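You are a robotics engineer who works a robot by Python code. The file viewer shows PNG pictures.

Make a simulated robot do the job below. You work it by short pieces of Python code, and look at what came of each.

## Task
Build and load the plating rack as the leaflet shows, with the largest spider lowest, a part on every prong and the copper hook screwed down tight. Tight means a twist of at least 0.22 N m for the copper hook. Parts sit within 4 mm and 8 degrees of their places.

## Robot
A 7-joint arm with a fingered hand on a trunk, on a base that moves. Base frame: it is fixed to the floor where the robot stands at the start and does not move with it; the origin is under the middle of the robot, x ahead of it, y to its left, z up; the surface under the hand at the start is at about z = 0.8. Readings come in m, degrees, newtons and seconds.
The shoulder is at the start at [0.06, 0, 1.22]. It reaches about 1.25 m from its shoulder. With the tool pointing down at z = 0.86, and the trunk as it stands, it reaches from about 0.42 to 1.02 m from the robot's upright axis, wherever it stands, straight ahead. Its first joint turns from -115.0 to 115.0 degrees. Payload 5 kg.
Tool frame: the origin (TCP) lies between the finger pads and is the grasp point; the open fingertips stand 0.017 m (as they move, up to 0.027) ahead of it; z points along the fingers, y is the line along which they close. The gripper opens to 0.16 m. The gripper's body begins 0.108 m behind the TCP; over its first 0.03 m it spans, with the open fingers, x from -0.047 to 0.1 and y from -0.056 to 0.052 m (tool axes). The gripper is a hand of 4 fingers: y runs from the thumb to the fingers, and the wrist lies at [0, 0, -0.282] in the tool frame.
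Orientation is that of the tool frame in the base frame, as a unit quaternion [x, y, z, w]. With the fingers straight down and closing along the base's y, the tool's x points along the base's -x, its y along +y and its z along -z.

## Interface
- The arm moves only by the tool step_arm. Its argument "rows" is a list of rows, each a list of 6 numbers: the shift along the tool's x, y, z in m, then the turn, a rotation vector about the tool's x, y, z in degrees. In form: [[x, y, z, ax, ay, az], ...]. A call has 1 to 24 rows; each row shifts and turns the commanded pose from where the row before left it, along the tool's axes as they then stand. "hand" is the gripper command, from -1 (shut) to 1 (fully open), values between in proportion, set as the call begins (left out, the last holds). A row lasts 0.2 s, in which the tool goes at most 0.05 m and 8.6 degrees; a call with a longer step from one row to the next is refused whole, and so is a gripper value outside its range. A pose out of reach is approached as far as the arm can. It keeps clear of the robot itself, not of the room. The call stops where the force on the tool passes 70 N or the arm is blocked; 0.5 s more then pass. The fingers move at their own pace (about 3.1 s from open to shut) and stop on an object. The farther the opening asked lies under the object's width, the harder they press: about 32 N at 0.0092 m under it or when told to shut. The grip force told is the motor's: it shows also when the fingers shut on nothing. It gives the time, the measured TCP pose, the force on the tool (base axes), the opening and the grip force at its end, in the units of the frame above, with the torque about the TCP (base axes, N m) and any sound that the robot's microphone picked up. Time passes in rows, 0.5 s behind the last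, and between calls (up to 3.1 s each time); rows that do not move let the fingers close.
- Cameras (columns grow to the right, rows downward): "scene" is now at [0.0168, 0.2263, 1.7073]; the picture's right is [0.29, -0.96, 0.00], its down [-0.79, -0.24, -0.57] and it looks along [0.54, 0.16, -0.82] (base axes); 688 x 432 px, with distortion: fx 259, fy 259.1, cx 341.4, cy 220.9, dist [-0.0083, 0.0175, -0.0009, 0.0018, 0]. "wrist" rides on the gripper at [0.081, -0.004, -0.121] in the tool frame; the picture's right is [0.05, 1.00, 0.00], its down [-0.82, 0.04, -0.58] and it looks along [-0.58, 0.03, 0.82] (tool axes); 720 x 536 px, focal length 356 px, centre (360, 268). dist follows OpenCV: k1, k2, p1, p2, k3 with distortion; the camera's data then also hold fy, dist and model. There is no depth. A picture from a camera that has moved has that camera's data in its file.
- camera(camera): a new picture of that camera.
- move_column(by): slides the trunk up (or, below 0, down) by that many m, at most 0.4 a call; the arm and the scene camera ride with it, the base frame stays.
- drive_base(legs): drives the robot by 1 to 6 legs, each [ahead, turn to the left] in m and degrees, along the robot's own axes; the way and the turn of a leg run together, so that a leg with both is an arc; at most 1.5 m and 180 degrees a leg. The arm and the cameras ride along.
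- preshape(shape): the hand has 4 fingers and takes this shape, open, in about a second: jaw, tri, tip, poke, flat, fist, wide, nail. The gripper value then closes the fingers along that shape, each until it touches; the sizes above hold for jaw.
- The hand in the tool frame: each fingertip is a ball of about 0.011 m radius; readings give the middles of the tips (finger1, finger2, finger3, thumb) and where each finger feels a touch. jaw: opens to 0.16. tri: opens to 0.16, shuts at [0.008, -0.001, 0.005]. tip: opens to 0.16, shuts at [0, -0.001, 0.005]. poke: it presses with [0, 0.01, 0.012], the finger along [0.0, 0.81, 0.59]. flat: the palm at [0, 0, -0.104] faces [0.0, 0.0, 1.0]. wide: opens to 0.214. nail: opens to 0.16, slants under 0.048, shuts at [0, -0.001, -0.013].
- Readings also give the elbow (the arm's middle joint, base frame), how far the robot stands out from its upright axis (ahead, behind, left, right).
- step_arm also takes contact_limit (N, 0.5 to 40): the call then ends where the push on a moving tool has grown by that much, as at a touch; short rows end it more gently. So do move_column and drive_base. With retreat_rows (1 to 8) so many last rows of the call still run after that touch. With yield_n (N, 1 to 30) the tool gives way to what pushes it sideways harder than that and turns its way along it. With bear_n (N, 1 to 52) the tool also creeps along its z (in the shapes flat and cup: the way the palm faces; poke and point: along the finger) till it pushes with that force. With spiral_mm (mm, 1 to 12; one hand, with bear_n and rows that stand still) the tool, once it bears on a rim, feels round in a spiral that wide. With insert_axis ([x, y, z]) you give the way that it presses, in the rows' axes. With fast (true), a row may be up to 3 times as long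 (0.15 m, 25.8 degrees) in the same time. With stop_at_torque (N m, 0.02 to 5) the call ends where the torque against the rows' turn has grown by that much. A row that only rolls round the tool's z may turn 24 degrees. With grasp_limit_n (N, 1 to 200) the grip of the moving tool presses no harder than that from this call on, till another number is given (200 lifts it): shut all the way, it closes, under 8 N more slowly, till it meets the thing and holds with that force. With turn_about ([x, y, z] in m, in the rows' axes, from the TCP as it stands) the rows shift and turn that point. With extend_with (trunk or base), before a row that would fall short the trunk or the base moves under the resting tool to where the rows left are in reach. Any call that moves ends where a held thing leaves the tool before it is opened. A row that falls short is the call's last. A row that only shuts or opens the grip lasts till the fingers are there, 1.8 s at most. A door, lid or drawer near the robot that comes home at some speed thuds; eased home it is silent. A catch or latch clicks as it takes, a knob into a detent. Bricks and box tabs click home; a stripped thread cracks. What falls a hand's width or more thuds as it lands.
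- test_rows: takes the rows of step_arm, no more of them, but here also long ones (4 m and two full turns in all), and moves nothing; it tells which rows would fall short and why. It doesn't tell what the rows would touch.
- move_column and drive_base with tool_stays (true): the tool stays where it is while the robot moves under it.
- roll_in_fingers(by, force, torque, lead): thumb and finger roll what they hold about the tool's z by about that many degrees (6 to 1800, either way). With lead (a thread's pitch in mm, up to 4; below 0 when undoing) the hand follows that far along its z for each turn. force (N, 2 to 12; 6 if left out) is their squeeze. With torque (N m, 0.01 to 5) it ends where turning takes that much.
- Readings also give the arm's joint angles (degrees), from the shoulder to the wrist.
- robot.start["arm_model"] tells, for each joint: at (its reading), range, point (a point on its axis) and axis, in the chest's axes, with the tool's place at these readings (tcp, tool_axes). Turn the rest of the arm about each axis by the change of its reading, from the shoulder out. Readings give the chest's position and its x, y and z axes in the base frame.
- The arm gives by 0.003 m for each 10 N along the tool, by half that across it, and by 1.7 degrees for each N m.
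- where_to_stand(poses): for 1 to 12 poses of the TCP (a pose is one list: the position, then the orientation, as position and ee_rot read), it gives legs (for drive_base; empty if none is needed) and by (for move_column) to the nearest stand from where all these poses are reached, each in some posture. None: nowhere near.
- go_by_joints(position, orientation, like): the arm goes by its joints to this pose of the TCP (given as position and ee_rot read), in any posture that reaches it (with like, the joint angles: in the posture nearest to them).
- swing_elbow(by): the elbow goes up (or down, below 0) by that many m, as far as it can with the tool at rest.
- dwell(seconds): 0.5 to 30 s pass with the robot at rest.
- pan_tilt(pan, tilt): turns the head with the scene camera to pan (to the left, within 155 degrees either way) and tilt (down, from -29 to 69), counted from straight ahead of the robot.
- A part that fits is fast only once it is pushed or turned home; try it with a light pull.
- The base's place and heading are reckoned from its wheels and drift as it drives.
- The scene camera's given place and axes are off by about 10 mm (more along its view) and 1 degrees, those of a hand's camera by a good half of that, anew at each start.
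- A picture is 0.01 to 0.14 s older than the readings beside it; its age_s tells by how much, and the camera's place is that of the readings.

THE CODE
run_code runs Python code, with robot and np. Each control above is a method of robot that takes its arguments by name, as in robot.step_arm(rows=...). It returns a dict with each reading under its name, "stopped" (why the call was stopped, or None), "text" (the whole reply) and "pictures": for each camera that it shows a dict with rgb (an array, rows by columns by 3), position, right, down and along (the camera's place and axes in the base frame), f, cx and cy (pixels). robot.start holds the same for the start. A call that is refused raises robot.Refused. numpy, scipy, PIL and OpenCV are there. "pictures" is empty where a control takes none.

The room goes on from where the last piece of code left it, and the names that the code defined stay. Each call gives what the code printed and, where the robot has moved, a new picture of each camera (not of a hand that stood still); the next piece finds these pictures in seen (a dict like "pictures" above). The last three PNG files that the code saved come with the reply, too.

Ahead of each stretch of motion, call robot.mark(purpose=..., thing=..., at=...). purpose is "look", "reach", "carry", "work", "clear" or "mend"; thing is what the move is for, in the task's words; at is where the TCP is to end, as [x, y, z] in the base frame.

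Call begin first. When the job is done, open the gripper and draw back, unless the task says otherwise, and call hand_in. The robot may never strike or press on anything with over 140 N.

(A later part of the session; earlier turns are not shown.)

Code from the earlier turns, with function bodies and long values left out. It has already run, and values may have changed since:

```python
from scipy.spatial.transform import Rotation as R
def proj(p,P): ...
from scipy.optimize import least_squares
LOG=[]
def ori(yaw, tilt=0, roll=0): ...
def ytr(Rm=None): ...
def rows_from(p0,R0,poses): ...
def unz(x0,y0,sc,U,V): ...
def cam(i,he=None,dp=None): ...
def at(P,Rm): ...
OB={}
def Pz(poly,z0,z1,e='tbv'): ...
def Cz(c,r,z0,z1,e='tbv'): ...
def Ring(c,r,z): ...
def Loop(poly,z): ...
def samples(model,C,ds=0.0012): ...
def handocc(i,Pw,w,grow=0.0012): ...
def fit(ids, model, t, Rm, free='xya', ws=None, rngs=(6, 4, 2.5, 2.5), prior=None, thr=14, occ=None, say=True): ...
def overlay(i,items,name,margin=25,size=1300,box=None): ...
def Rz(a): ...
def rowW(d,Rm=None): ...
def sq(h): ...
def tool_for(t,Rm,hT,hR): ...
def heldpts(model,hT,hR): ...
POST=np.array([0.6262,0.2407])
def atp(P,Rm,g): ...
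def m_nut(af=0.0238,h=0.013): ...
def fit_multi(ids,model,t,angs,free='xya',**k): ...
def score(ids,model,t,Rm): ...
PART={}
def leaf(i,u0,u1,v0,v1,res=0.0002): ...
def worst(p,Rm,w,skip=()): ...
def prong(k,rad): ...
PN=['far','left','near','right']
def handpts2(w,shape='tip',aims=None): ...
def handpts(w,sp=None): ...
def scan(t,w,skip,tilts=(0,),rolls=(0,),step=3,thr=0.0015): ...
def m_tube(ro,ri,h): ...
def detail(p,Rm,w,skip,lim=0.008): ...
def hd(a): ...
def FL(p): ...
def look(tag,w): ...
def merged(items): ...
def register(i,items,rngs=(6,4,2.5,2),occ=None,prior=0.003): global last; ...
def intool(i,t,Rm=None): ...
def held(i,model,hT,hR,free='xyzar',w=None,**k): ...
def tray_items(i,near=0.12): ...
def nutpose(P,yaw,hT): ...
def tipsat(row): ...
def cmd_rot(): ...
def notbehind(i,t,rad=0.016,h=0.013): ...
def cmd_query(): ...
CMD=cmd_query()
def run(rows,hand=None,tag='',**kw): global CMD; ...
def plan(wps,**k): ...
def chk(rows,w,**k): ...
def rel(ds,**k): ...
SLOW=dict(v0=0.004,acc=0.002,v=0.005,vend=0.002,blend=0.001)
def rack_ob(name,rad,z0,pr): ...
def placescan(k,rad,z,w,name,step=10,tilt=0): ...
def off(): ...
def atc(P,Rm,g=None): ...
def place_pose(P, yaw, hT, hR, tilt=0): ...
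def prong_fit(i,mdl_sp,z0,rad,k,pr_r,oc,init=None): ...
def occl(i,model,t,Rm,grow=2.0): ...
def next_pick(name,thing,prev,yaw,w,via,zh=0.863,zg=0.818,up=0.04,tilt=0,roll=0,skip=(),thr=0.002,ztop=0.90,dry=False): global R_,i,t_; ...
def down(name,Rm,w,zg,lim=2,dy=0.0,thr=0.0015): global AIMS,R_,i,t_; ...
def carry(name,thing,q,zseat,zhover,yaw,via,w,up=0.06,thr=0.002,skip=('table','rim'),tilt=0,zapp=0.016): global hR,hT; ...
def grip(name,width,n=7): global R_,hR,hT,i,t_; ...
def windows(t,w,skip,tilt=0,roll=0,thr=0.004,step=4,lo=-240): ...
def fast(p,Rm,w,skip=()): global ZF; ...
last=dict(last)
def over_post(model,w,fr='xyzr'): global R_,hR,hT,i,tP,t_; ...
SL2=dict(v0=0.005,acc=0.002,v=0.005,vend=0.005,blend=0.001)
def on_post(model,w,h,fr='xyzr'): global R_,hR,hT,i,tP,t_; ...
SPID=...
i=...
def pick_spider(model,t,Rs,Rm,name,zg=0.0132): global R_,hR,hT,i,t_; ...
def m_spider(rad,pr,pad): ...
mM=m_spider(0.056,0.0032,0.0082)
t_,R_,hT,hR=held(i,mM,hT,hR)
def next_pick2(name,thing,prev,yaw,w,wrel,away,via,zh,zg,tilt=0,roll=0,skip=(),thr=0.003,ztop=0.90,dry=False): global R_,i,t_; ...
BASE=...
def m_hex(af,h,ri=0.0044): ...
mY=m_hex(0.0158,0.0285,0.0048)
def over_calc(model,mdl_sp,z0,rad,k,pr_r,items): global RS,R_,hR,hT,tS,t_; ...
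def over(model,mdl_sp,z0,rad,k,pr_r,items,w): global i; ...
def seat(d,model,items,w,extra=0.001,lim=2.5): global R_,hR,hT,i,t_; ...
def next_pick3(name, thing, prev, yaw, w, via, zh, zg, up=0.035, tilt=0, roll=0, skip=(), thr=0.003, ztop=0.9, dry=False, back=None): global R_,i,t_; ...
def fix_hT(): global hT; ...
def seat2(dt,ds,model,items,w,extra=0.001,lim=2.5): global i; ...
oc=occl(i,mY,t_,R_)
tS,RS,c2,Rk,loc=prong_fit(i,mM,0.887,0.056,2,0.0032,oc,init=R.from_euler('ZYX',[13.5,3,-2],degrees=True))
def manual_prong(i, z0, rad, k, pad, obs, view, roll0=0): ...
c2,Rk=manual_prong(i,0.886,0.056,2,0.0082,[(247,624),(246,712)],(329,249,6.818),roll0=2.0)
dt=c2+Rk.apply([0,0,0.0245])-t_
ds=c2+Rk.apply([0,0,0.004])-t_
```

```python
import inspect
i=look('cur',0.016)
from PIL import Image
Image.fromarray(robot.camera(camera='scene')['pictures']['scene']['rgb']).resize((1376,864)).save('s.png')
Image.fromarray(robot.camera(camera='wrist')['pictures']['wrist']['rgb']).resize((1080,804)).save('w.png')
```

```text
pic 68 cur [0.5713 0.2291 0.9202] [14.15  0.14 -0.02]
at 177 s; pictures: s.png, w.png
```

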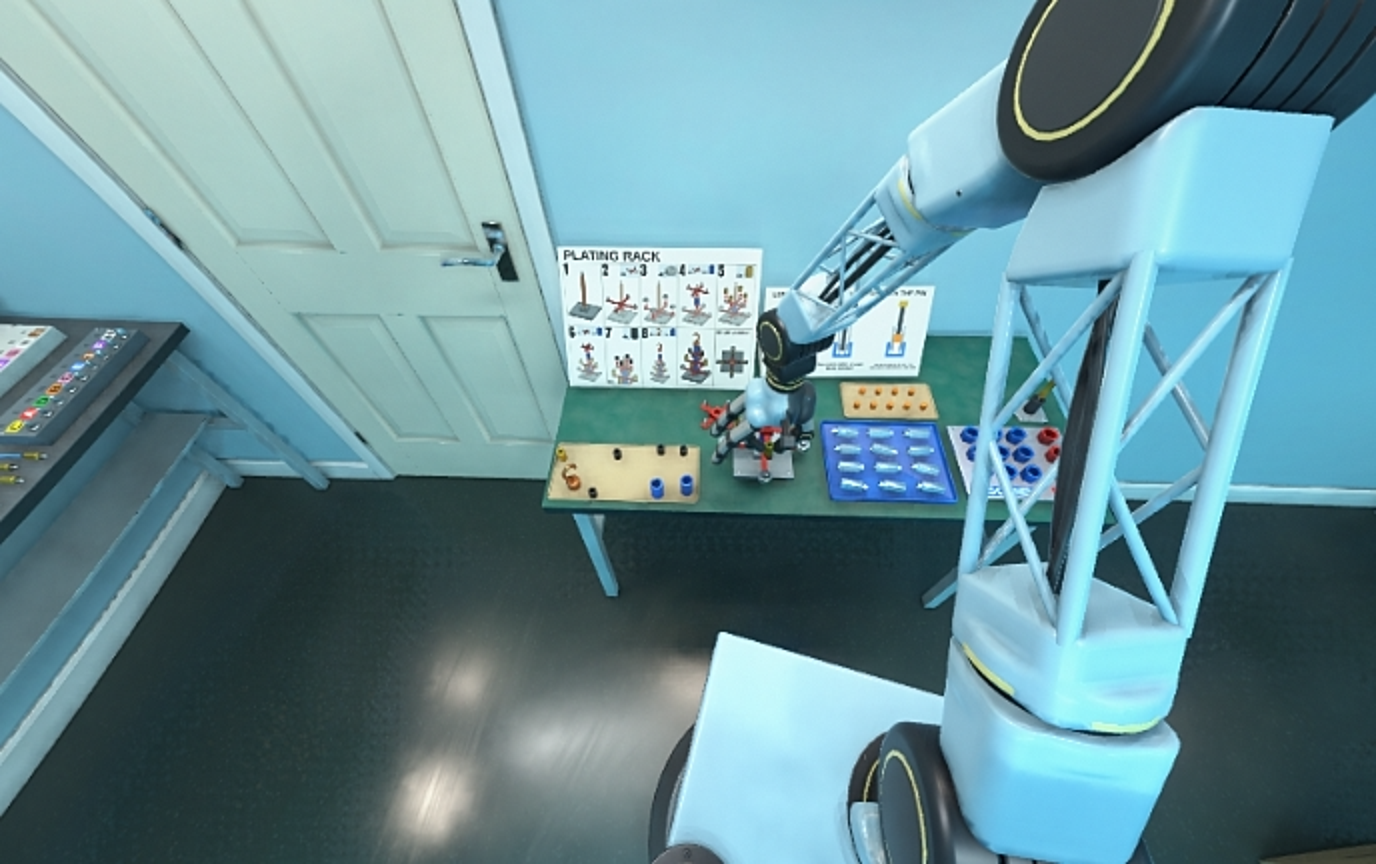

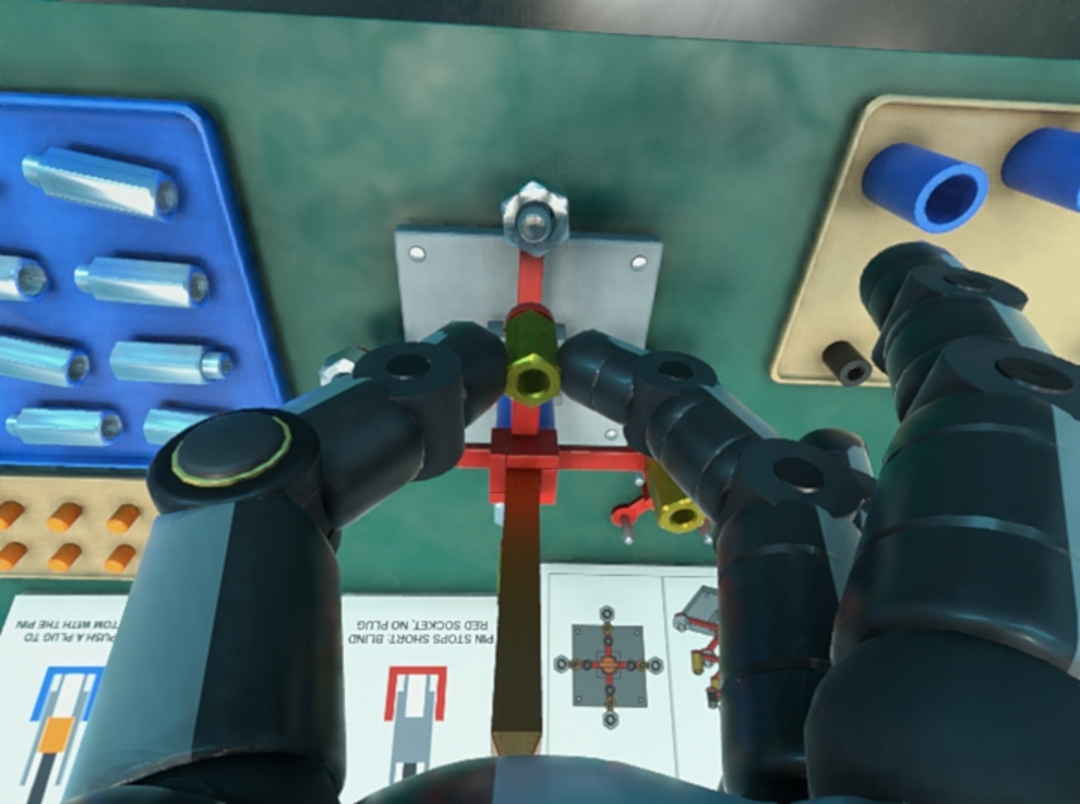

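```python
OB['br_near']=[(*prong(2,0.056),0.0092,0.890,0.9185)]
print(PART['Y4'][1].as_euler('ZYX',degrees=True))
print(windows([*PART['Y4'][0][:2],0.8275],0.023,('Y4','table')))
print(placescan(3,0.056,0.912,0.022,'spM',step=10))
next_pick3('Y4','brass part','brass part',55,0.023,[(np.array([0.545,0.33,0.962]),ori(24))],0.865,0.8275,skip=('br_near','spMnear'),dry=True)
```

```text
[-5.38854951  0.          0.        ]
-164..-160 (best -164: 7 rim/th); -116..-100 (best -112: 6 rim/th); -12..80 (best 20: 6 rim/f2)
[(-226, 7, 'post/body'), (-216, 7, 'post/body'), (-206, 7, 'post/body'), (-126, 7, 'post/body'), (-116, 7, 'post/body'), (-106, 7, 'post/body'), (-96, 7, 'post/body'), (-86, 7, 'post/body'), (-76, 7, 'post/body'), (-66, 7, 'post/body'), (94, 7, 'post/body'), (104, 7, 'post/body'), (114, 7, 'post/body'), (124, 7, 'post/body')]
rows 16 end [0.5019 0.637  0.87  ] [55. -0.  0.] clear mm: [('post', np.float64(12.0), 'body', 0), ('spM', np.float64(18.2), 'f2', 0)]
[('rim', np.float64(5.7), 'f2')]
NOT MOVED
at 177 s; pictures: none, as the robot has not moved
```

```python
print(robot.start['arm_model'])
q=prong(3,0.056)
for y in (104,124,134):
    rows=rows_from(*CMD,[(CMD[0]+[0,0,0.04],CMD[1]),at([*q,0.95],ori(74)),at([*q,0.912],ori(y))])
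    print(y,robot.test_rows(rows=rows)['text'])
r=LOG[-1] if 'LOG' in globals() else None
```

```text
{'at': [8.89, 11.76, 10.54, 103.48, -2.34, 64.97, -87.58], 'range': [[-112.0, 112.0], [-18.0, 155.0], [-147.0, 147.0], [2.0, 147.0], [-164.0, 164.0], [-115.0, 115.0], [-172.0, 172.0]], 'point': [[0.0599, -0.0001, -0.0999], [0.0599, -0.0001, 0.0001], [0.0901, -0.0048, 0.1467], [0.2027, -0.0145, 0.4801], [0.3546, -0.0098, 0.4569], [0.6382, 0.0023, 0.3243], [0.6382, 0.0023, 0.2543]], 'axis': [[0.0001, 0.0001, -1.0], [0.1546, 0.988, 0.0001], [0.2014, -0.0316, 0.979], [-0.025, 0.999, 0.0374], [0.9053, 0.0385, -0.4231], [-0.0423, 0.9991, 0.0004], [0.0001, 0.0004, -1.0]], 'slides': [False, False, False, False, False, False, False], 'tcp': [0.6382, 0.0024, 0.0426], 'tool_axes': [[-1.0, 0.0, -0.0001], [0.0, 1.0, 0.0004], [0.0001, 0.0004, -1.0]]}
104 every row is in reach
fingertips at the last pose, as now bent (base frame): [[0.553, 0.133, 0.914], [0.623, 0.182, 0.912], [0.537, 0.191, 0.914], [0.656, 0.19, 0.914]]
124 every row is in reach
fingertips at the last pose, as now bent (base frame): [[0.576, 0.107, 0.914], [0.625, 0.177, 0.912], [0.541, 0.156, 0.914], [0.654, 0.196, 0.914]]
134 every row is in reach
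fingertips at the last pose, as now bent (base frame): [[0.591, 0.097, 0.914], [0.627, 0.174, 0.912], [0.548, 0.139, 0.914], [0.652, 0.198, 0.914]]
at 177 s; pictures: scene, wrist
```

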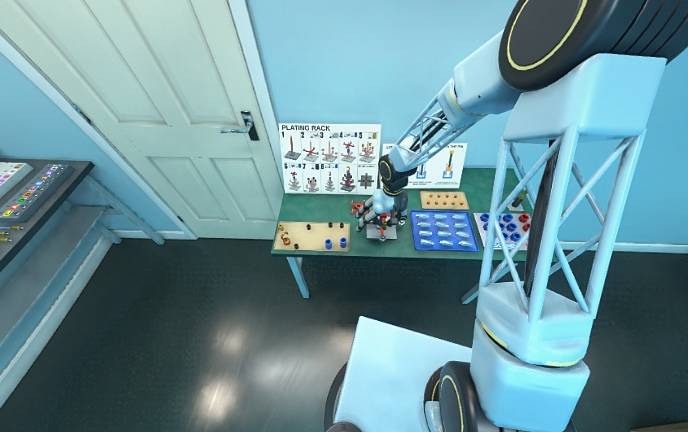

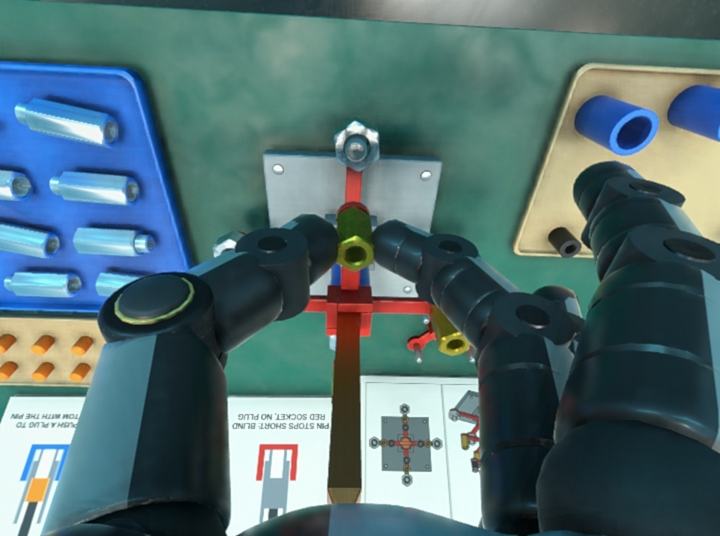

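```python
print([k for k in last.keys()]); 
for k in last:
    if 'joint' in k: print(k,last[k])
next_pick3('Y4','brass part','brass part',55,0.023,[(np.array([0.545,0.33,0.962]),ori(24))],0.865,0.8275,skip=('br_near','spMnear'))
```

```text
['stopped', 'text', 'time', 'position', 'ee_rot', 'contact_force', 'wrist_torque', 'grip_width', 'gripper_force', 'shape', 'fingertips', 'touch', 'joint angles', 'elbow', "joints allow a turn about the tool's z of", 'trunk travel left (down, up)', 'robot x, y, heading', 'stands out', 'chest position', 'chest axes', 'head pan, tilt', 'pictures']
joint angles [-10.2, 36.8, 16.7, 119.3, -22.3, 26.7, -60.4]
joints allow a turn about the tool's z of [310.0, -150.0]
rows 16 end [0.5019 0.637  0.87  ] [55. -0.  0.] clear mm: [('post', np.float64(12.0), 'body', 0), ('spM', np.float64(18.2), 'f2', 0)]
[('rim', np.float64(5.7), 'f2')]
t 178.7 p [0.5711, 0.2275, 0.9201] ytr [1.414e+01 1.000e-02 1.100e-01] F [0.5, 0.1, -0.3] T [0.01, 0.02, -0.02] w 0.0219 gf 0.0 stop None
    mean force: [0.0, 0.09, 0.02]
    fingertips: [[0.0301, 0.1163, -0.0069], [-0.0003, 0.0217, 0.0068], [-0.0296, 0.116, -0.007], [-0.0002, -0.024, 0.004]]
    joint angles: [-10.2, 36.8, 16.7, 119.4, -22.3, 26.7, -60.4]
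    joints allow a turn about the tool's z of: [310.0, -150.0]
   cmd [0.5722 0.2286 0.9199] [14. -0.  0.]
pic 69 released [0.5711 0.229  0.9204] [14.17  0.16 -0.02]
t 182.3 p [0.501, 0.6366, 0.8698] ytr [54.87  0.2  -0.11] F [0.3, -0.4, 0.1] T [0.0, -0.03, 0.0] w 0.0223 gf 0.1 stop None
    fingertips: [[0.0304, 0.1253, -0.0154], [-0.0003, 0.0217, 0.0068], [-0.0304, 0.1254, -0.0148], [-0.0002, -0.024, 0.004]]
    joint angles: [-39.0, 58.6, 26.2, 82.8, -31.8, 45.9, -68.2]
    joints allow a turn about the tool's z of: [300.0, -120.0]
   cmd [0.5019 0.637  0.87  ] [55. -0.  0.]
pic 70 overY4 [0.5007 0.6377 0.87  ] [54.77  0.09 -0.1 ]
register mm [-0.5  0.2  2.5]
fit [0.5023 0.6364 0.8055] ypr [-1.1  0.   0. ] n 109 med 0.17
a.png view 328 285 8.168
cmd off [ 1.7 -0.8 -2.5]
at 182 s; pictures: scene, wrist, c.png, a.png
```

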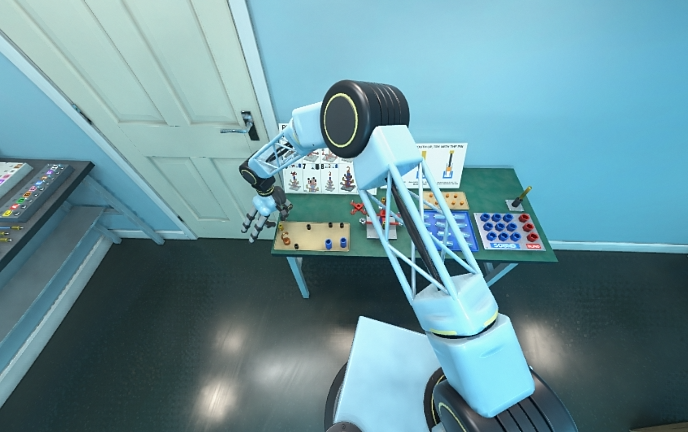

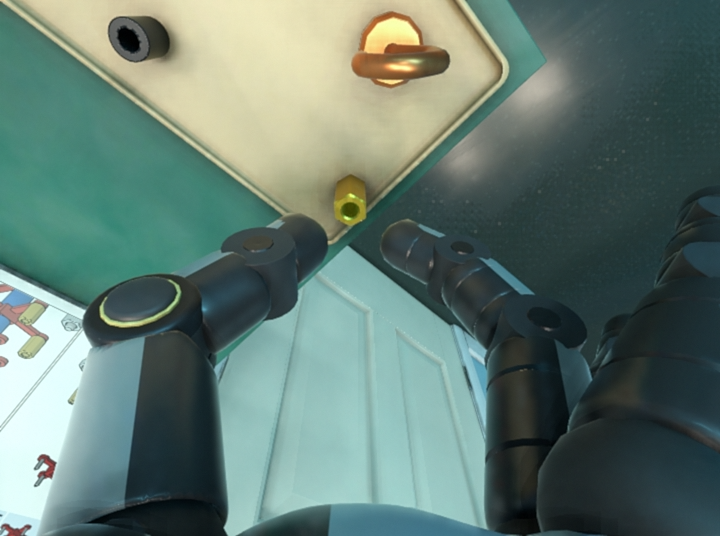

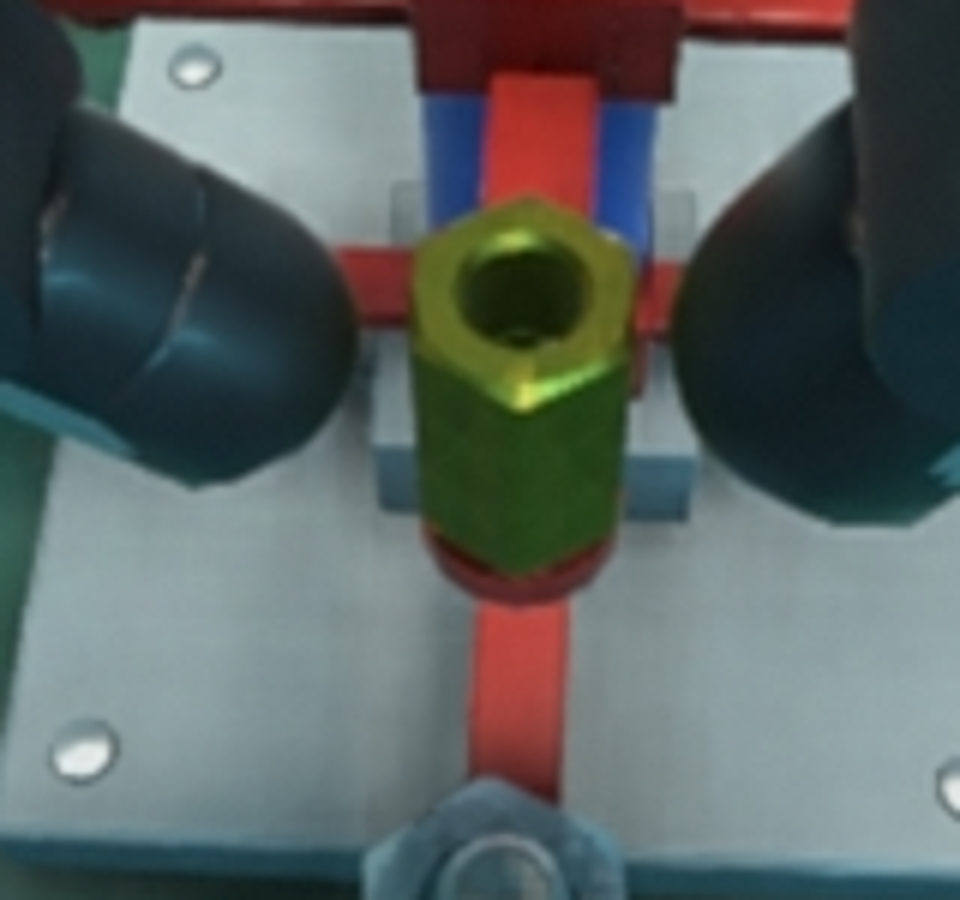

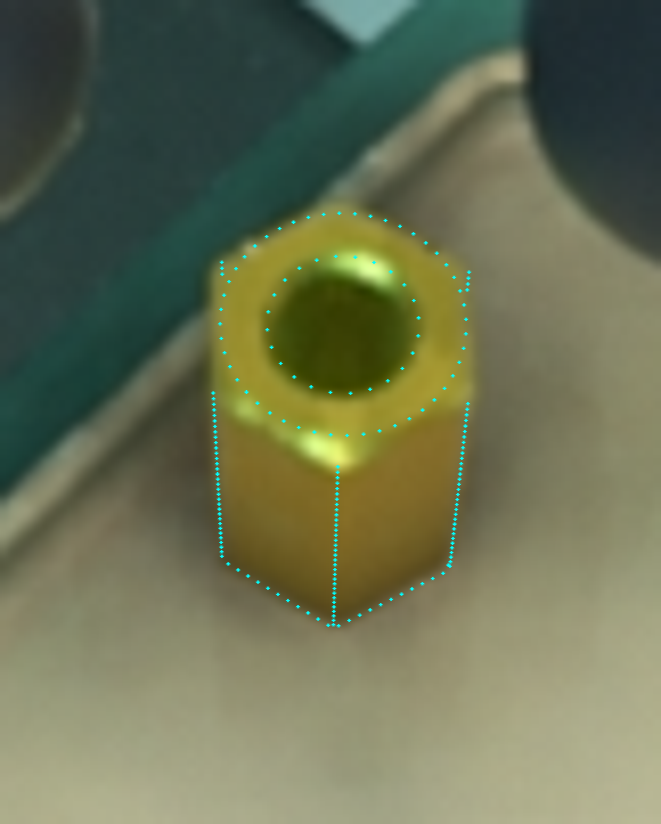

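```python
ok=down('Y4',ori(58),0.023,0.8285)
print(ok)
if ok: print(grip('Y4',0.0158))
```

```text
rows 9 end [0.5031 0.6361 0.831 ] [58. -0.  0.] clear mm: [('rim', np.float64(4.2), 'f2', 8)]
t 184.5 p [0.5023, 0.6357, 0.8307] ytr [57.8  -0.11 -0.2 ] F [1.2, -0.3, -0.3] T [0.01, 0.0, 0.02] w 0.0223 gf 0.0 stop None
    fingertips: [[0.0304, 0.1253, -0.0154], [-0.0003, 0.0217, 0.0068], [-0.0304, 0.1254, -0.0148], [-0.0002, -0.024, 0.004]]
    joint angles: [-39.2, 61.9, 25.6, 82.0, -33.6, 43.9, -70.4]
    joints allow a turn about the tool's z of: [300.0, -120.0]
   cmd [0.5031 0.6361 0.831 ] [58. -0.  0.]
pic 71 downY4 [0.5025 0.636  0.8308] [57.87  0.   -0.14]
register mm [-0.6 -0.4  2.1]
fit [0.5024 0.6364 0.8055] ypr [-1.4  0.   0. ] n 96 med 0.2
grip point in tool [-0.9 -0.   4.4]
a.png view 284 204 5.299
True
t 186.0 p [0.5021, 0.6357, 0.8306] ytr [ 5.78e+01  4.00e-02 -1.60e-01] F [1.0, -0.4, -0.2] T [0.0, 0.0, 0.03] w 0.0135 gf 7.3 stop None
    mean force: [0.11, 0.18, 0.11]
    fingertips: [[0.0294, 0.1072, -0.0018], [-0.0002, 0.0157, 0.0056], [-0.0305, 0.1078, -0.0023], [-0.0004, -0.0173, 0.004]]
    touch: [-, [-0.0001, 0.0073, 0.0066], -, [0.0003, -0.0082, 0.0039]]
    joint angles: [-39.2, 61.9, 25.6, 82.0, -33.6, 43.8, -70.3]
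    joints allow a turn about the tool's z of: [300.0, -120.0]
   cmd [0.5031 0.6361 0.831 ] [58. -0.  0.]
pic 72 gripY4 [0.5023 0.6361 0.8308] [ 5.788e+01  2.000e-02 -1.500e-01]
fit [0.5028 0.6365 0.8055] ypr [1.9 0.  0. ] n 81 med 0.38
in tool [-1.3 -0.4 27.5]
c.png view 286 204 3.279
True
at 186 s; pictures: scene, wrist, a.png, c.png
```

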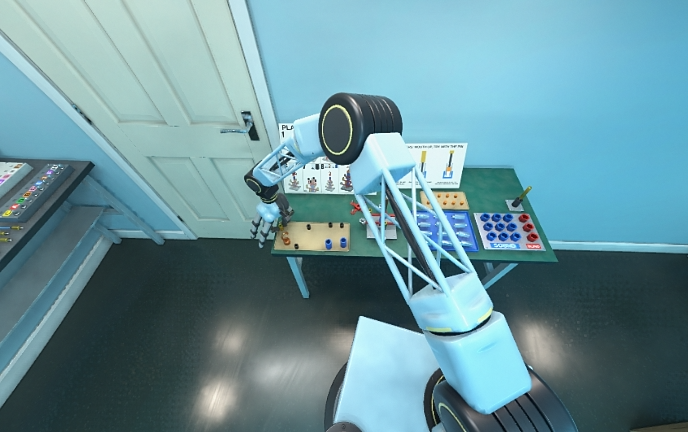

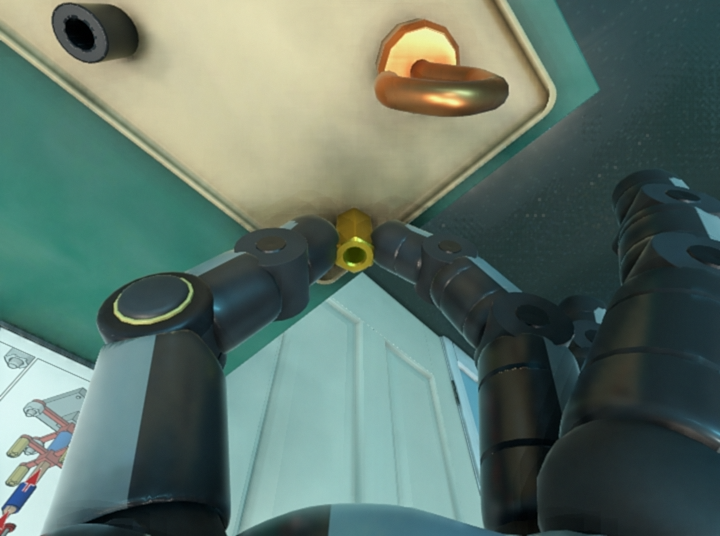

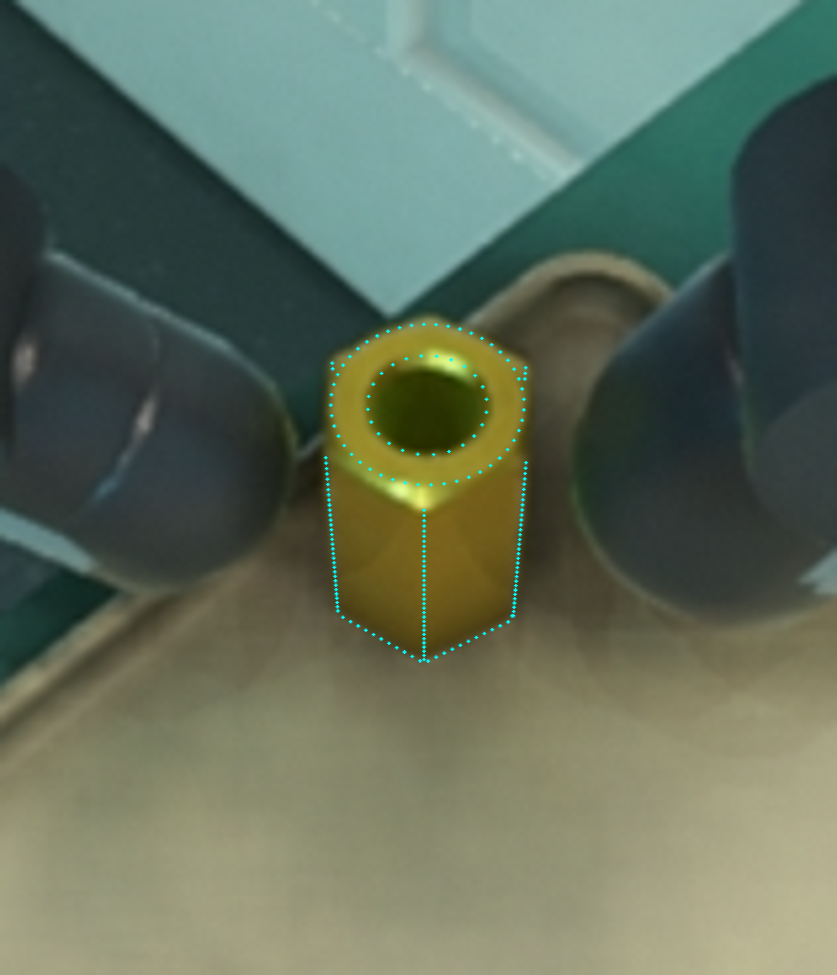

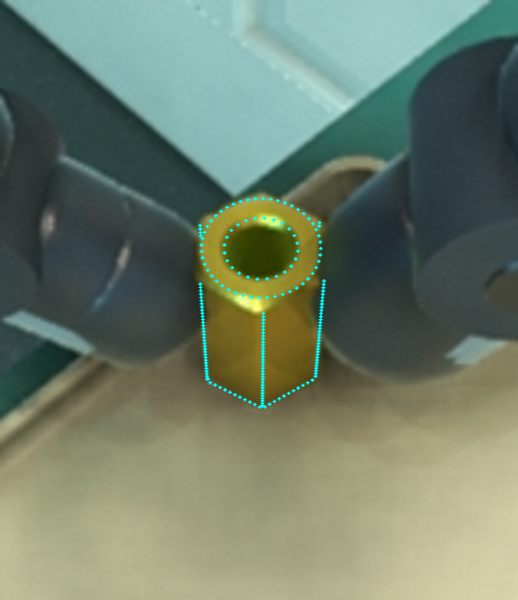

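```python
R_=Rz(-2.0)
ok=carry('Y4','brass part',prong(3,0.056),0.892,0.924,134,[((0.525,0.27,0.965),105),((0.575,0.165,0.97),126)],0.0158,up=0.07,thr=0.006)
if ok:
    dt,ds=over(mY,mM,0.886,0.056,3,0.0032,BASE,0.0158)
```

```text
rows 21 end [0.6404 0.1852 0.9515] [134.  -0.   0.] clear mm: [('post', np.float64(-0.4), 'th', 15), ('spMright', np.float64(14.9), 'held', 20), ('hook', np.float64(16.5), 'f2', 4)]
at seat [('spMright', np.float64(7.2), 'f2'), ('post', np.float64(9.5), 'body')]
NOT MOVED
at 186 s; pictures: none, as the robot has not moved
```

```python
for via in ([((0.51,0.27,0.965),95),((0.565,0.14,0.97),120)],[((0.51,0.25,0.965),100),((0.59,0.135,0.97),125)],[((0.505,0.22,0.965),100),((0.60,0.14,0.97),125)]):
    carry('Y4','brass part',prong(3,0.056),0.892,0.924,134,via,0.0158,up=0.07,thr=1)
```

```text
rows 22 end [0.6404 0.1852 0.9515] [134.  -0.   0.] clear mm: [('post', np.float64(14.9), 'th', 15), ('spMright', np.float64(14.9), 'held', 21), ('hook', np.float64(15.4), 'f2', 4)]
at seat [('spMright', np.float64(7.2), 'f2'), ('post', np.float64(9.5), 'body')]
NOT MOVED
rows 22 end [0.6404 0.1852 0.9515] [134.  -0.   0.] clear mm: [('post', np.float64(10.7), 'th', 15), ('spMright', np.float64(14.9), 'held', 21), ('hook', np.float64(15.0), 'f2', 4)]
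at seat [('spMright', np.float64(7.2), 'f2'), ('post', np.float64(9.5), 'body')]
NOT MOVED
rows 22 end [0.6404 0.1852 0.9515] [134.  -0.   0.] clear mm: [('hook', np.float64(14.2), 'f2', 4), ('spMright', np.float64(14.9), 'held', 21), ('post', np.float64(20.0), 'th', 15)]
at seat [('spMright', np.float64(7.2), 'f2'), ('post', np.float64(9.5), 'body')]
NOT MOVED
at 186 s; pictures: none, as the robot has not moved
```

```python
ok=carry('Y4','brass part',prong(3,0.056),0.892,0.924,134,[((0.505,0.22,0.965),100),((0.60,0.14,0.97),125)],0.0158,up=0.08,thr=0.006)
if ok:
    dt,ds=over(mY,mM,0.886,0.056,3,0.0032,BASE,0.0158)
```

```text
rows 22 end [0.6404 0.1852 0.9515] [134.  -0.   0.] clear mm: [('spMright', np.float64(14.9), 'held', 21), ('post', np.float64(19.9), 'th', 16)]
at seat [('spMright', np.float64(7.2), 'f2'), ('post', np.float64(9.5), 'body')]
t 190.8 p [0.6396, 0.1848, 0.9519] ytr [ 1.341e+02 -1.500e-01  6.000e-02] F [-0.2, -0.9, -0.8] T [-0.01, -0.01, 0.02] w 0.0135 gf 7.6 stop None
    fingertips: [[0.0298, 0.0982, 0.0039], [-0.0002, 0.0157, 0.0056], [-0.0293, 0.095, 0.0046], [-0.0004, -0.0173, 0.004]]
    touch: [-, [0.0003, 0.0076, 0.0064], -, [-0.0002, -0.0083, 0.0031]]
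    joint angles: [18.0, 46.2, 47.0, 112.2, -49.5, 44.4, -165.7]
    joints allow a turn about the tool's z of: [360.0, -20.0]
   cmd [0.6404 0.1852 0.9515] [134.  -0.   0.]
pic 73 over [0.6384 0.1848 0.9516] [ 1.3422e+02 -8.0000e-02  1.2000e-01]
in tool [-1.3 -1.  27.5] change mm [-0.  -0.7 -0. ] deg [ 1.3  0.3 -0.5]
register mm [-0.3 -0.3  0.7]
fit [0.6379 0.186  0.9249] ypr [75.1 -0.8 -0.9] n 93 med 0.13
in tool [-1.3 -1.  27.5] change mm [-0.  0.  0.] deg [ 0.   0.  -0.4]
fit [0.6264 0.2392 0.8875] ypr [12.7  2.2 -2.7] n 194 med 0.35
fit [0.6389 0.1846 0.89  ] ypr [-77.2  -2.7  -2.2] n 83 med 0.44
local shift mm [ 0.1 -0.   0. ]
top mm [  1.6  -0.1 -10.4] seat mm [  1.1  -1.2 -30.8] cmd off [ 2.3  0.7 -0.9]
a.png view 331 248 6.6
at 191 s; pictures: scene, wrist, a.png
```

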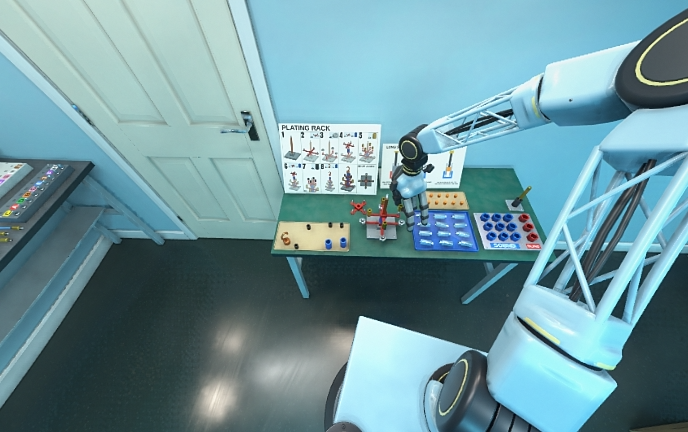

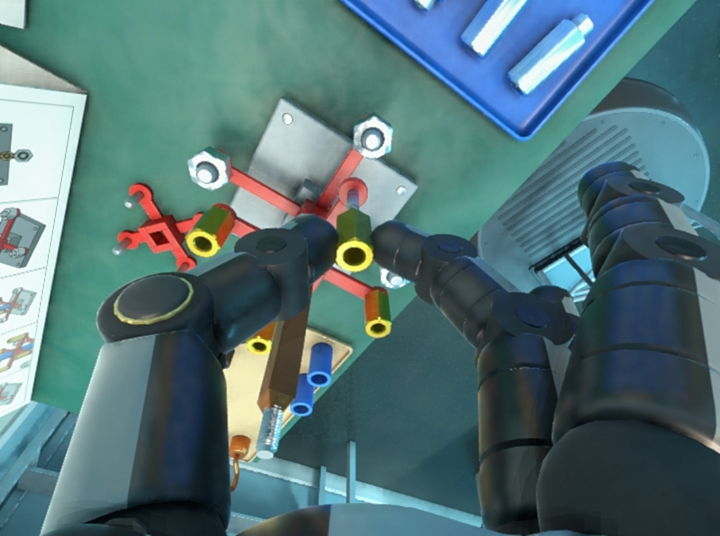

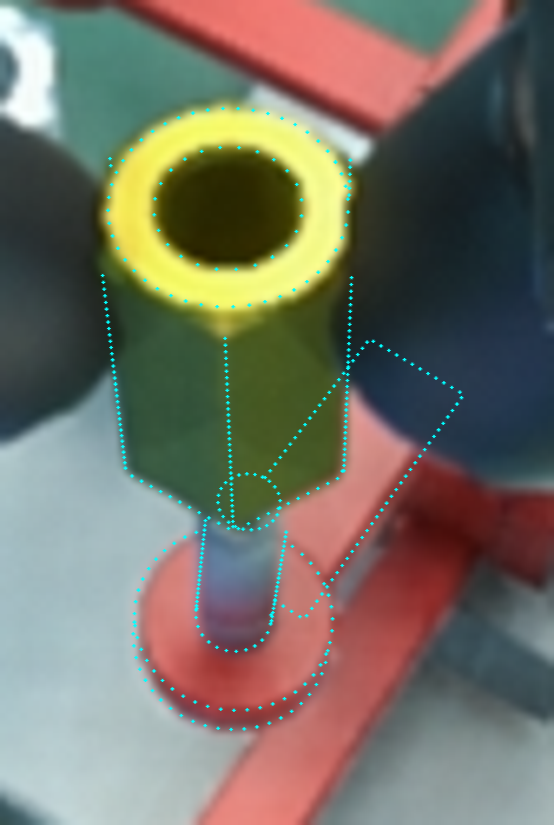

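```python
dt=dt+np.array([-0.0003,-0.0003,0])
r=seat2(dt,ds,mY,BASE,0.0158)
```

```text
t 192.9 p [0.6418, 0.1836, 0.9197] ytr [ 1.341e+02 -1.500e-01  6.000e-02] F [-0.8, 0.4, -0.2] T [-0.01, 0.0, -0.02] w 0.0136 gf 7.3 stop None
    fingertips: [[0.0298, 0.0982, 0.0039], [-0.0002, 0.0157, 0.0056], [-0.0293, 0.095, 0.0046], [-0.0004, -0.0173, 0.004]]
    touch: [-, [0.0, 0.0081, 0.0057], -, [-0.0002, -0.0075, 0.0044]]
    joint angles: [16.3, 48.6, 44.4, 111.9, -52.1, 42.1, -163.9]
    joints allow a turn about the tool's z of: [360.0, -20.0]
   cmd [0.6416 0.1844 0.9196] [134.  -0.   0.]
pic 74 seat [0.6406 0.1858 0.9197] [ 1.3427e+02 -2.7000e-01  1.1000e-01]
at 193 s; pictures: scene, wrist, b.png
```

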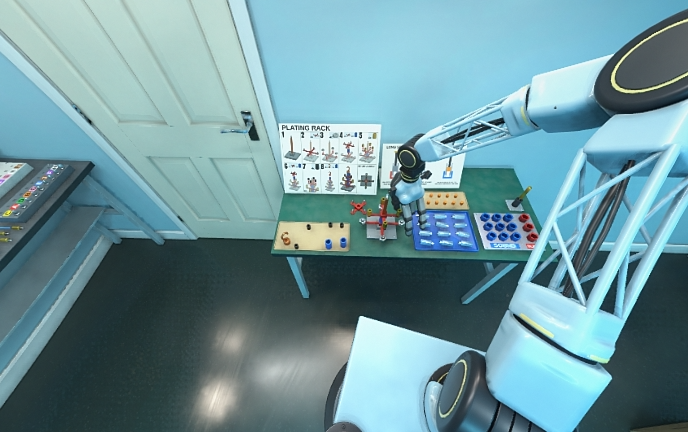

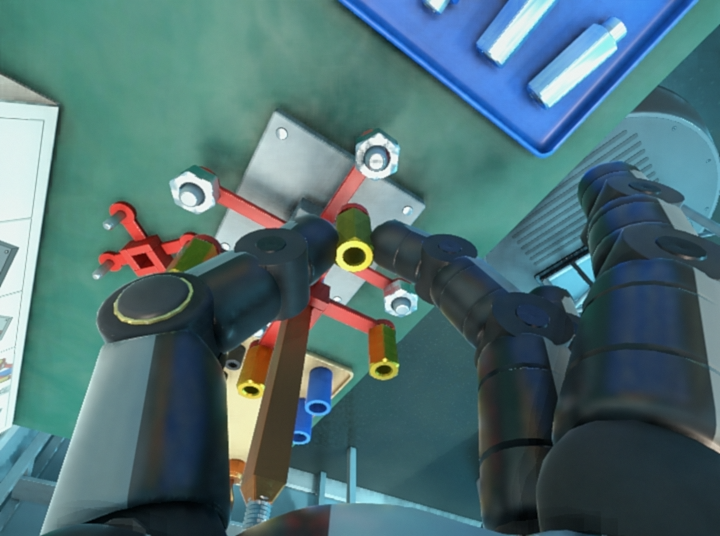

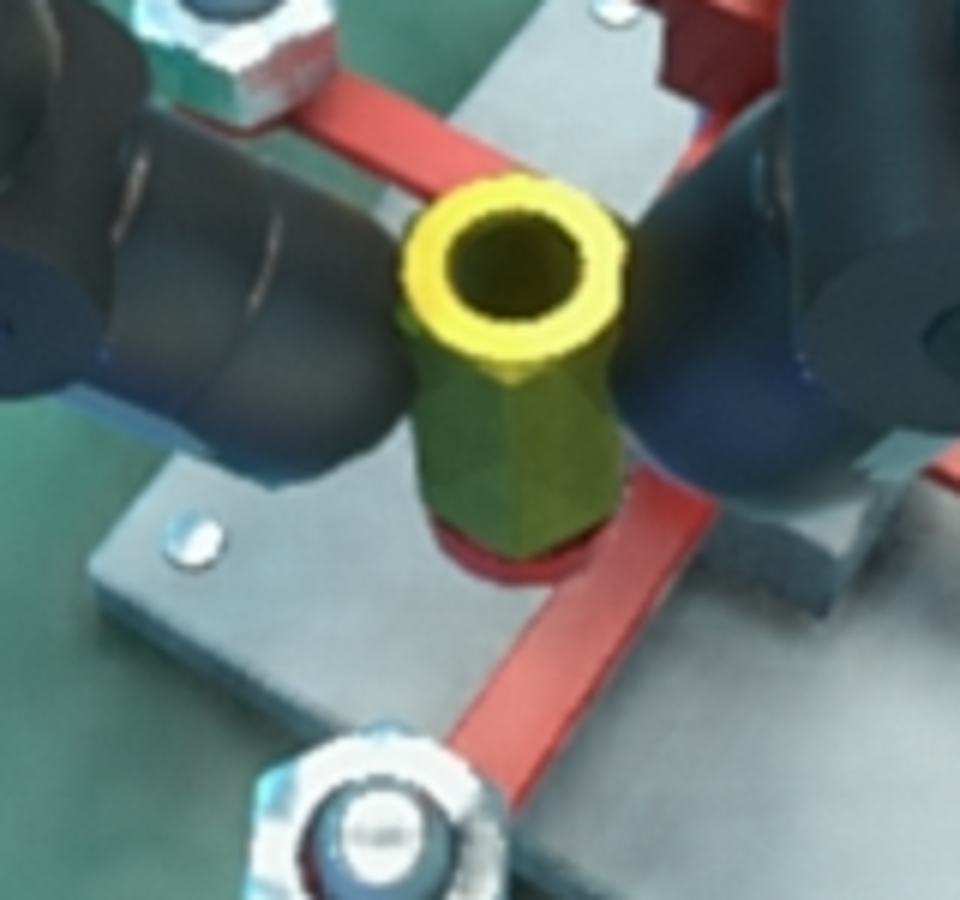

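```python
OB['br_right']=[(*prong(3,0.056),0.0092,0.890,0.9185)]
for l in LOG:
    if l['tag'] and ('B1' in l['tag'] or 'post' in l['tag'].lower() or 'slide' in l['tag'].lower()): print(l['tag'],l['r']['position'],ytr(R.from_quat(l['r']['ee_rot'])),l['r']['grip_width'],l['r']['stopped'])
for b in ('B2','B3'): print(b,windows([*PART[b][0][:2],0.836],0.034,(b,'table')))
print(windows([*POST,0.932],0.034,('post','table')))
print(SL2,SLOW)
```

```text
onPost [0.6227, 0.2352, 0.9769] [58.17 25.95 -0.43] 0.029 None
slideL [0.6221, 0.2345, 0.8819] [58.52 30.94 -0.06] 0.029 None
overB1 [0.497, 0.4835, 0.8818] [-101.22   29.98    0.15] 0.0338 None
downB1 [0.497, 0.4852, 0.8404] [-101.38   30.06    0.11] 0.0338 None
gripB1 [0.4969, 0.4852, 0.8405] [-101.38   30.06    0.11] 0.0226 None
carryB1 [0.6235, 0.2451, 1.0581] [-30.98  29.95   0.  ] 0.0226 None
slideB [0.6221, 0.2441, 0.9733] [-31.08  29.73  -0.04] 0.0225 None
slideM [0.6264, 0.2435, 0.9776] [-30.66  20.22  -0.56] 0.032 None
B2 -240..-188 (best -240: 15 rim/f2); -108..-108 (best -108: 7 K1/spare); -72..-72 (best -72: 6 K2/spare); -44..-4 (best -32: 12 rim/th); 48..116 (best 108: 16 rim/f2)
B3 -240..-184 (best -216: 14 rim/f2); -116..-116 (best -116: 5 nut_left/spare); -76..-72 (best -76: 5 K1/spare); -40..-40 (best -40: 7 K1/spare); -12..-8 (best -12: 9 K2/spare); 52..116 (best 108: 14 rim/f2)
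-240..116 (best -120: 20 br_near/th)
{'v0': 0.005, 'acc': 0.002, 'v': 0.005, 'vend': 0.005, 'blend': 0.001} {'v0': 0.004, 'acc': 0.002, 'v': 0.005, 'vend': 0.002, 'blend': 0.001}
at 193 s; pictures: none, as the robot has not moved
```

```python
sv=dict(OB)
for rem in ('B2','B3'):
    OB.pop(rem); OB.pop('spS')
    print('without',rem)
    for k in ('K1','K2','K3','K4'): print('  ',k,windows([*PART[k][0][:2],0.8205],0.024,(k,'table'),thr=0.003))
    OB.clear(); OB.update(sv)
print('spS',windows([0.699,0.3549,0.8145],0.044,('spS','table'),thr=0.003))
print(SPID['S'])
OB['blue2']=[(*POST,0.0124,0.902,0.942)]
print('spS on post',windows([*POST,0.942+0.0132],0.044,('post','blue2','table')))
rack_ob('spT',0.036,0.942,0.0032)
for k in range(4): print(PN[k],placescan(k,0.036,0.946+0.015,0.022,'spT',step=10))
OB.clear(); OB.update(sv)
```

```text
without B2
   K1 
   K2 
   K3 -204..-188 (best -192: 8 rim/th); -156..-156 (best -156: 5 rim/spare); -120..-112 (best -120: 5 rim/f2); -40..-32 (best -32: 5 rim/f2); -12..4 (best -4: 13 rim/f2)
   K4 -64..-64 (best -64: 4 rim/th); 92..116 (best 100: 4 rim/f2)
without B3
   K1 
   K2 
   K3 -156..-156 (best -156: 5 rim/spare); -120..-112 (best -120: 5 rim/f2); -40..-32 (best -32: 5 rim/f2); -12..4 (best -4: 13 rim/f2)
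   K4 -64..-64 (best -64: 4 rim/th); 92..116 (best 100: 4 rim/f2)
spS -140..36 (best -120: 35 nut_far/spare)
(array([0.69899772, 0.35492086, 0.80066969]), Rotation.from_matrix(array([[ 0.48822564, -0.87271744,  0.        ],
                            [ 0.87271744,  0.48822564,  0.        ],
                            [ 0.        ,  0.        ,  1.        ]])))
spS on post -240..116 (best 60: 30 br_far/th)
far [(-196, 6, 'spTright/f2'), (-186, 10, 'spTright/f2'), (-176, 14, 'spT/f2'), (-166, 16, 'spT/th'), (-156, 13, 'spT/th'), (-146, 9, 'spT/th'), (-136, 5, 'spT/th'), (-16, 5, 'spT/th'), (-6, 9, 'spT/th'), (4, 13, 'spT/th'), (14, 16, 'spT/th'), (24, 14, 'spT/f2'), (34, 10, 'spTleft/f2'), (44, 6, 'spTleft/f2')]
left [(-226, 6, 'spTnear/f2'), (-106, 6, 'spTfar/f2'), (-96, 10, 'spTfar/f2'), (-86, 14, 'spT/f2'), (-76, 16, 'spT/th'), (-66, 13, 'spT/th'), (-56, 9, 'spT/th'), (-46, 5, 'spT/th'), (74, 5, 'spT/th'), (84, 9, 'spT/th'), (94, 13, 'spT/th'), (104, 16, 'spT/th'), (114, 14, 'spT/f2'), (124, 10, 'spTnear/f2')]
near [(-196, 5, 'spT/th'), (-186, 9, 'spT/th'), (-176, 13, 'spT/th'), (-166, 16, 'spT/th'), (-156, 14, 'spT/f2'), (-146, 10, 'spTright/f2'), (-136, 6, 'spTright/f2'), (-16, 6, 'spTleft/f2'), (-6, 10, 'spTleft/f2'), (4, 14, 'spT/f2'), (14, 16, 'spT/th'), (24, 13, 'spT/th'), (34, 9, 'spT/th'), (44, 5, 'spT/th')]
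right [(-226, 5, 'spT/th'), (-106, 5, 'spT/th'), (-96, 9, 'spT/th'), (-86, 13, 'spT/th'), (-76, 16, 'spT/th'), (-66, 14, 'spT/f2'), (-56, 10, 'spTfar/f2'), (-46, 6, 'spTfar/f2'), (74, 6, 'spTnear/f2'), (84, 10, 'spTnear/f2'), (94, 14, 'spT/f2'), (104, 16, 'spT/th'), (114, 13, 'spT/th'), (124, 9, 'spT/th')]
at 193 s; pictures: none, as the robot has not moved
```

```python
print(OB['rim'][:3],len(OB['rim']))
OB.pop('B2'); OB.pop('spS')
for k in ('K1','K2','K3','K4'):
    for z in (0.8205,0.8225):
        print('  ',k,z,windows([*PART[k][0][:2],z],0.023,(k,'table'),thr=0.0))
OB.clear(); OB.update(sv)
```

```text
[(np.float64(0.5365), np.float64(0.6615), 0.002, 0.802, 0.8095), (np.float64(0.5379897959183674), np.float64(0.6555612244897959), 0.002, 0.802, 0.8095), (np.float64(0.5394795918367347), np.float64(0.6496224489795919), 0.002, 0.802, 0.8095)] 143
   K1 0.8205 -8..-8 (best -8: 1 rim/th); 32..32 (best 32: 0 rim/th)
   K1 0.8225 -216..-216 (best -216: 1 rim/th); -116..-4 (best -20: 2 rim/f2); 32..32 (best 32: 0 rim/th); 44..68 (best 48: 1 rim/th); 108..112 (best 108: 1 rim/th)
   K2 0.8205 -192..-192 (best -192: 0 B3/spare); -140..-140 (best -140: 0 nut_left/spare); -8..-8 (best -8: 1 rim/f2)
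   K2 0.8225 -192..-192 (best -192: 0 B3/spare); -140..-8 (best -8: 3 rim/f2); 20..24 (best 24: 1 K1/th); 52..60 (best 52: 1 rim/th); 76..104 (best 96: 2 rim/th)
   K3 0.8205 -224..-188 (best -192: 8 rim/th); -160..-152 (best -156: 5 rim/spare); -124..-28 (best -120: 5 rim/f2); -16..8 (best -4: 13 rim/spare)
   K3 0.8225 -240..-240 (best -240: 0 rim/th); -228..-188 (best -192: 8 rim/th); -164..-152 (best -156: 7 rim/spare); -128..16 (best -4: 14 rim/f2)
   K4 0.8205 -240..-236 (best -240: 3 rim/f2); -104..-96 (best -96: 3 rim/th); -68..-60 (best -64: 3 rim/th); 64..116 (best 100: 3 rim/f2)
   K4 0.8225 -240..-236 (best -240: 3 hook/th); -148..-136 (best -136: 1 rim/th); -104..-96 (best -96: 4 rim/th); -68..-56 (best -64: 5 rim/th); 32..116 (best 100: 5 rim/f2)
at 193 s; pictures: none, as the robot has not moved
```

```python
OB.pop('blue2',None)
via=[(np.array([0.60,0.135,0.965]),ori(127)),(np.array([0.50,0.22,0.955]),ori(112))]
next_pick3('B3','blue spacer','brass part',108,0.034,via,0.872,0.836,skip=('br_right','spMright'),dry=True,ztop=0.91)
```

```text
rows 14 end [0.4989 0.3672 0.877 ] [108.  -0.   0.] clear mm: [('post', np.float64(11.6), 'body', 0), ('B3', np.float64(18.5), 'f2', 13), ('br_near', np.float64(19.9), 'th', 6)]
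[]
NOT MOVED
at 193 s; pictures: none, as the robot has not moved
```

```python
next_pick3('B3','blue spacer','brass part',108,0.034,via,0.872,0.836,skip=('br_right','spMright'),ztop=0.91)
```

```text
rows 14 end [0.4989 0.3672 0.877 ] [108.  -0.   0.] clear mm: [('post', np.float64(11.6), 'body', 0), ('B3', np.float64(18.5), 'f2', 13), ('br_near', np.float64(19.9), 'th', 6)]
[]
t 194.6 p [0.642, 0.1837, 0.9196] ytr [ 1.341e+02 -1.500e-01  6.000e-02] F [-0.8, -0.9, 0.6] T [0.02, 0.0, 0.02] w 0.0344 gf 0.1 stop None
    mean force: [-0.04, -0.05, -0.17]
    fingertips: [[0.0293, 0.1217, -0.0129], [0.0003, 0.0267, 0.0052], [-0.0301, 0.1246, -0.0147], [0.0002, -0.0296, 0.0038]]
    joint angles: [16.3, 48.6, 44.4, 111.9, -52.1, 42.1, -163.9]
    joints allow a turn about the tool's z of: [360.0, -20.0]
   cmd [0.6416 0.1844 0.9196] [134.  -0.   0.]
pic 75 released [0.6409 0.1859 0.9196] [ 1.3426e+02 -2.6000e-01  1.1000e-01]
t 197.9 p [0.4997, 0.3685, 0.8782] ytr [108.39   0.12   0.23] F [0.3, 0.1, 0.2] T [0.0, 0.02, -0.02] w 0.0343 gf 0.0 stop None
    fingertips: [[0.0305, 0.122, -0.0117], [0.0003, 0.0267, 0.0052], [-0.0297, 0.1231, -0.0129], [0.0002, -0.0296, 0.0038]]
    joint angles: [-12.5, 46.6, 33.9, 117.0, -49.7, 31.9, -115.9]
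    joints allow a turn about the tool's z of: [360.0, -70.0]
   cmd [0.4989 0.3672 0.877 ] [108.  -0.   0.]
pic 76 overB3 [0.4976 0.3674 0.8769] [1.0827e+02 2.0000e-02 1.8000e-01]
register mm [-0.7  0.6  2.6]
fit [0.5    0.3672 0.8055] ypr [0. 0. 0.] n 159 med 0.18
a.png view 319 194 4.024
cmd off [ 2.  -0.9 -2.6]
at 198 s; pictures: scene, wrist, c.png, a.png
```

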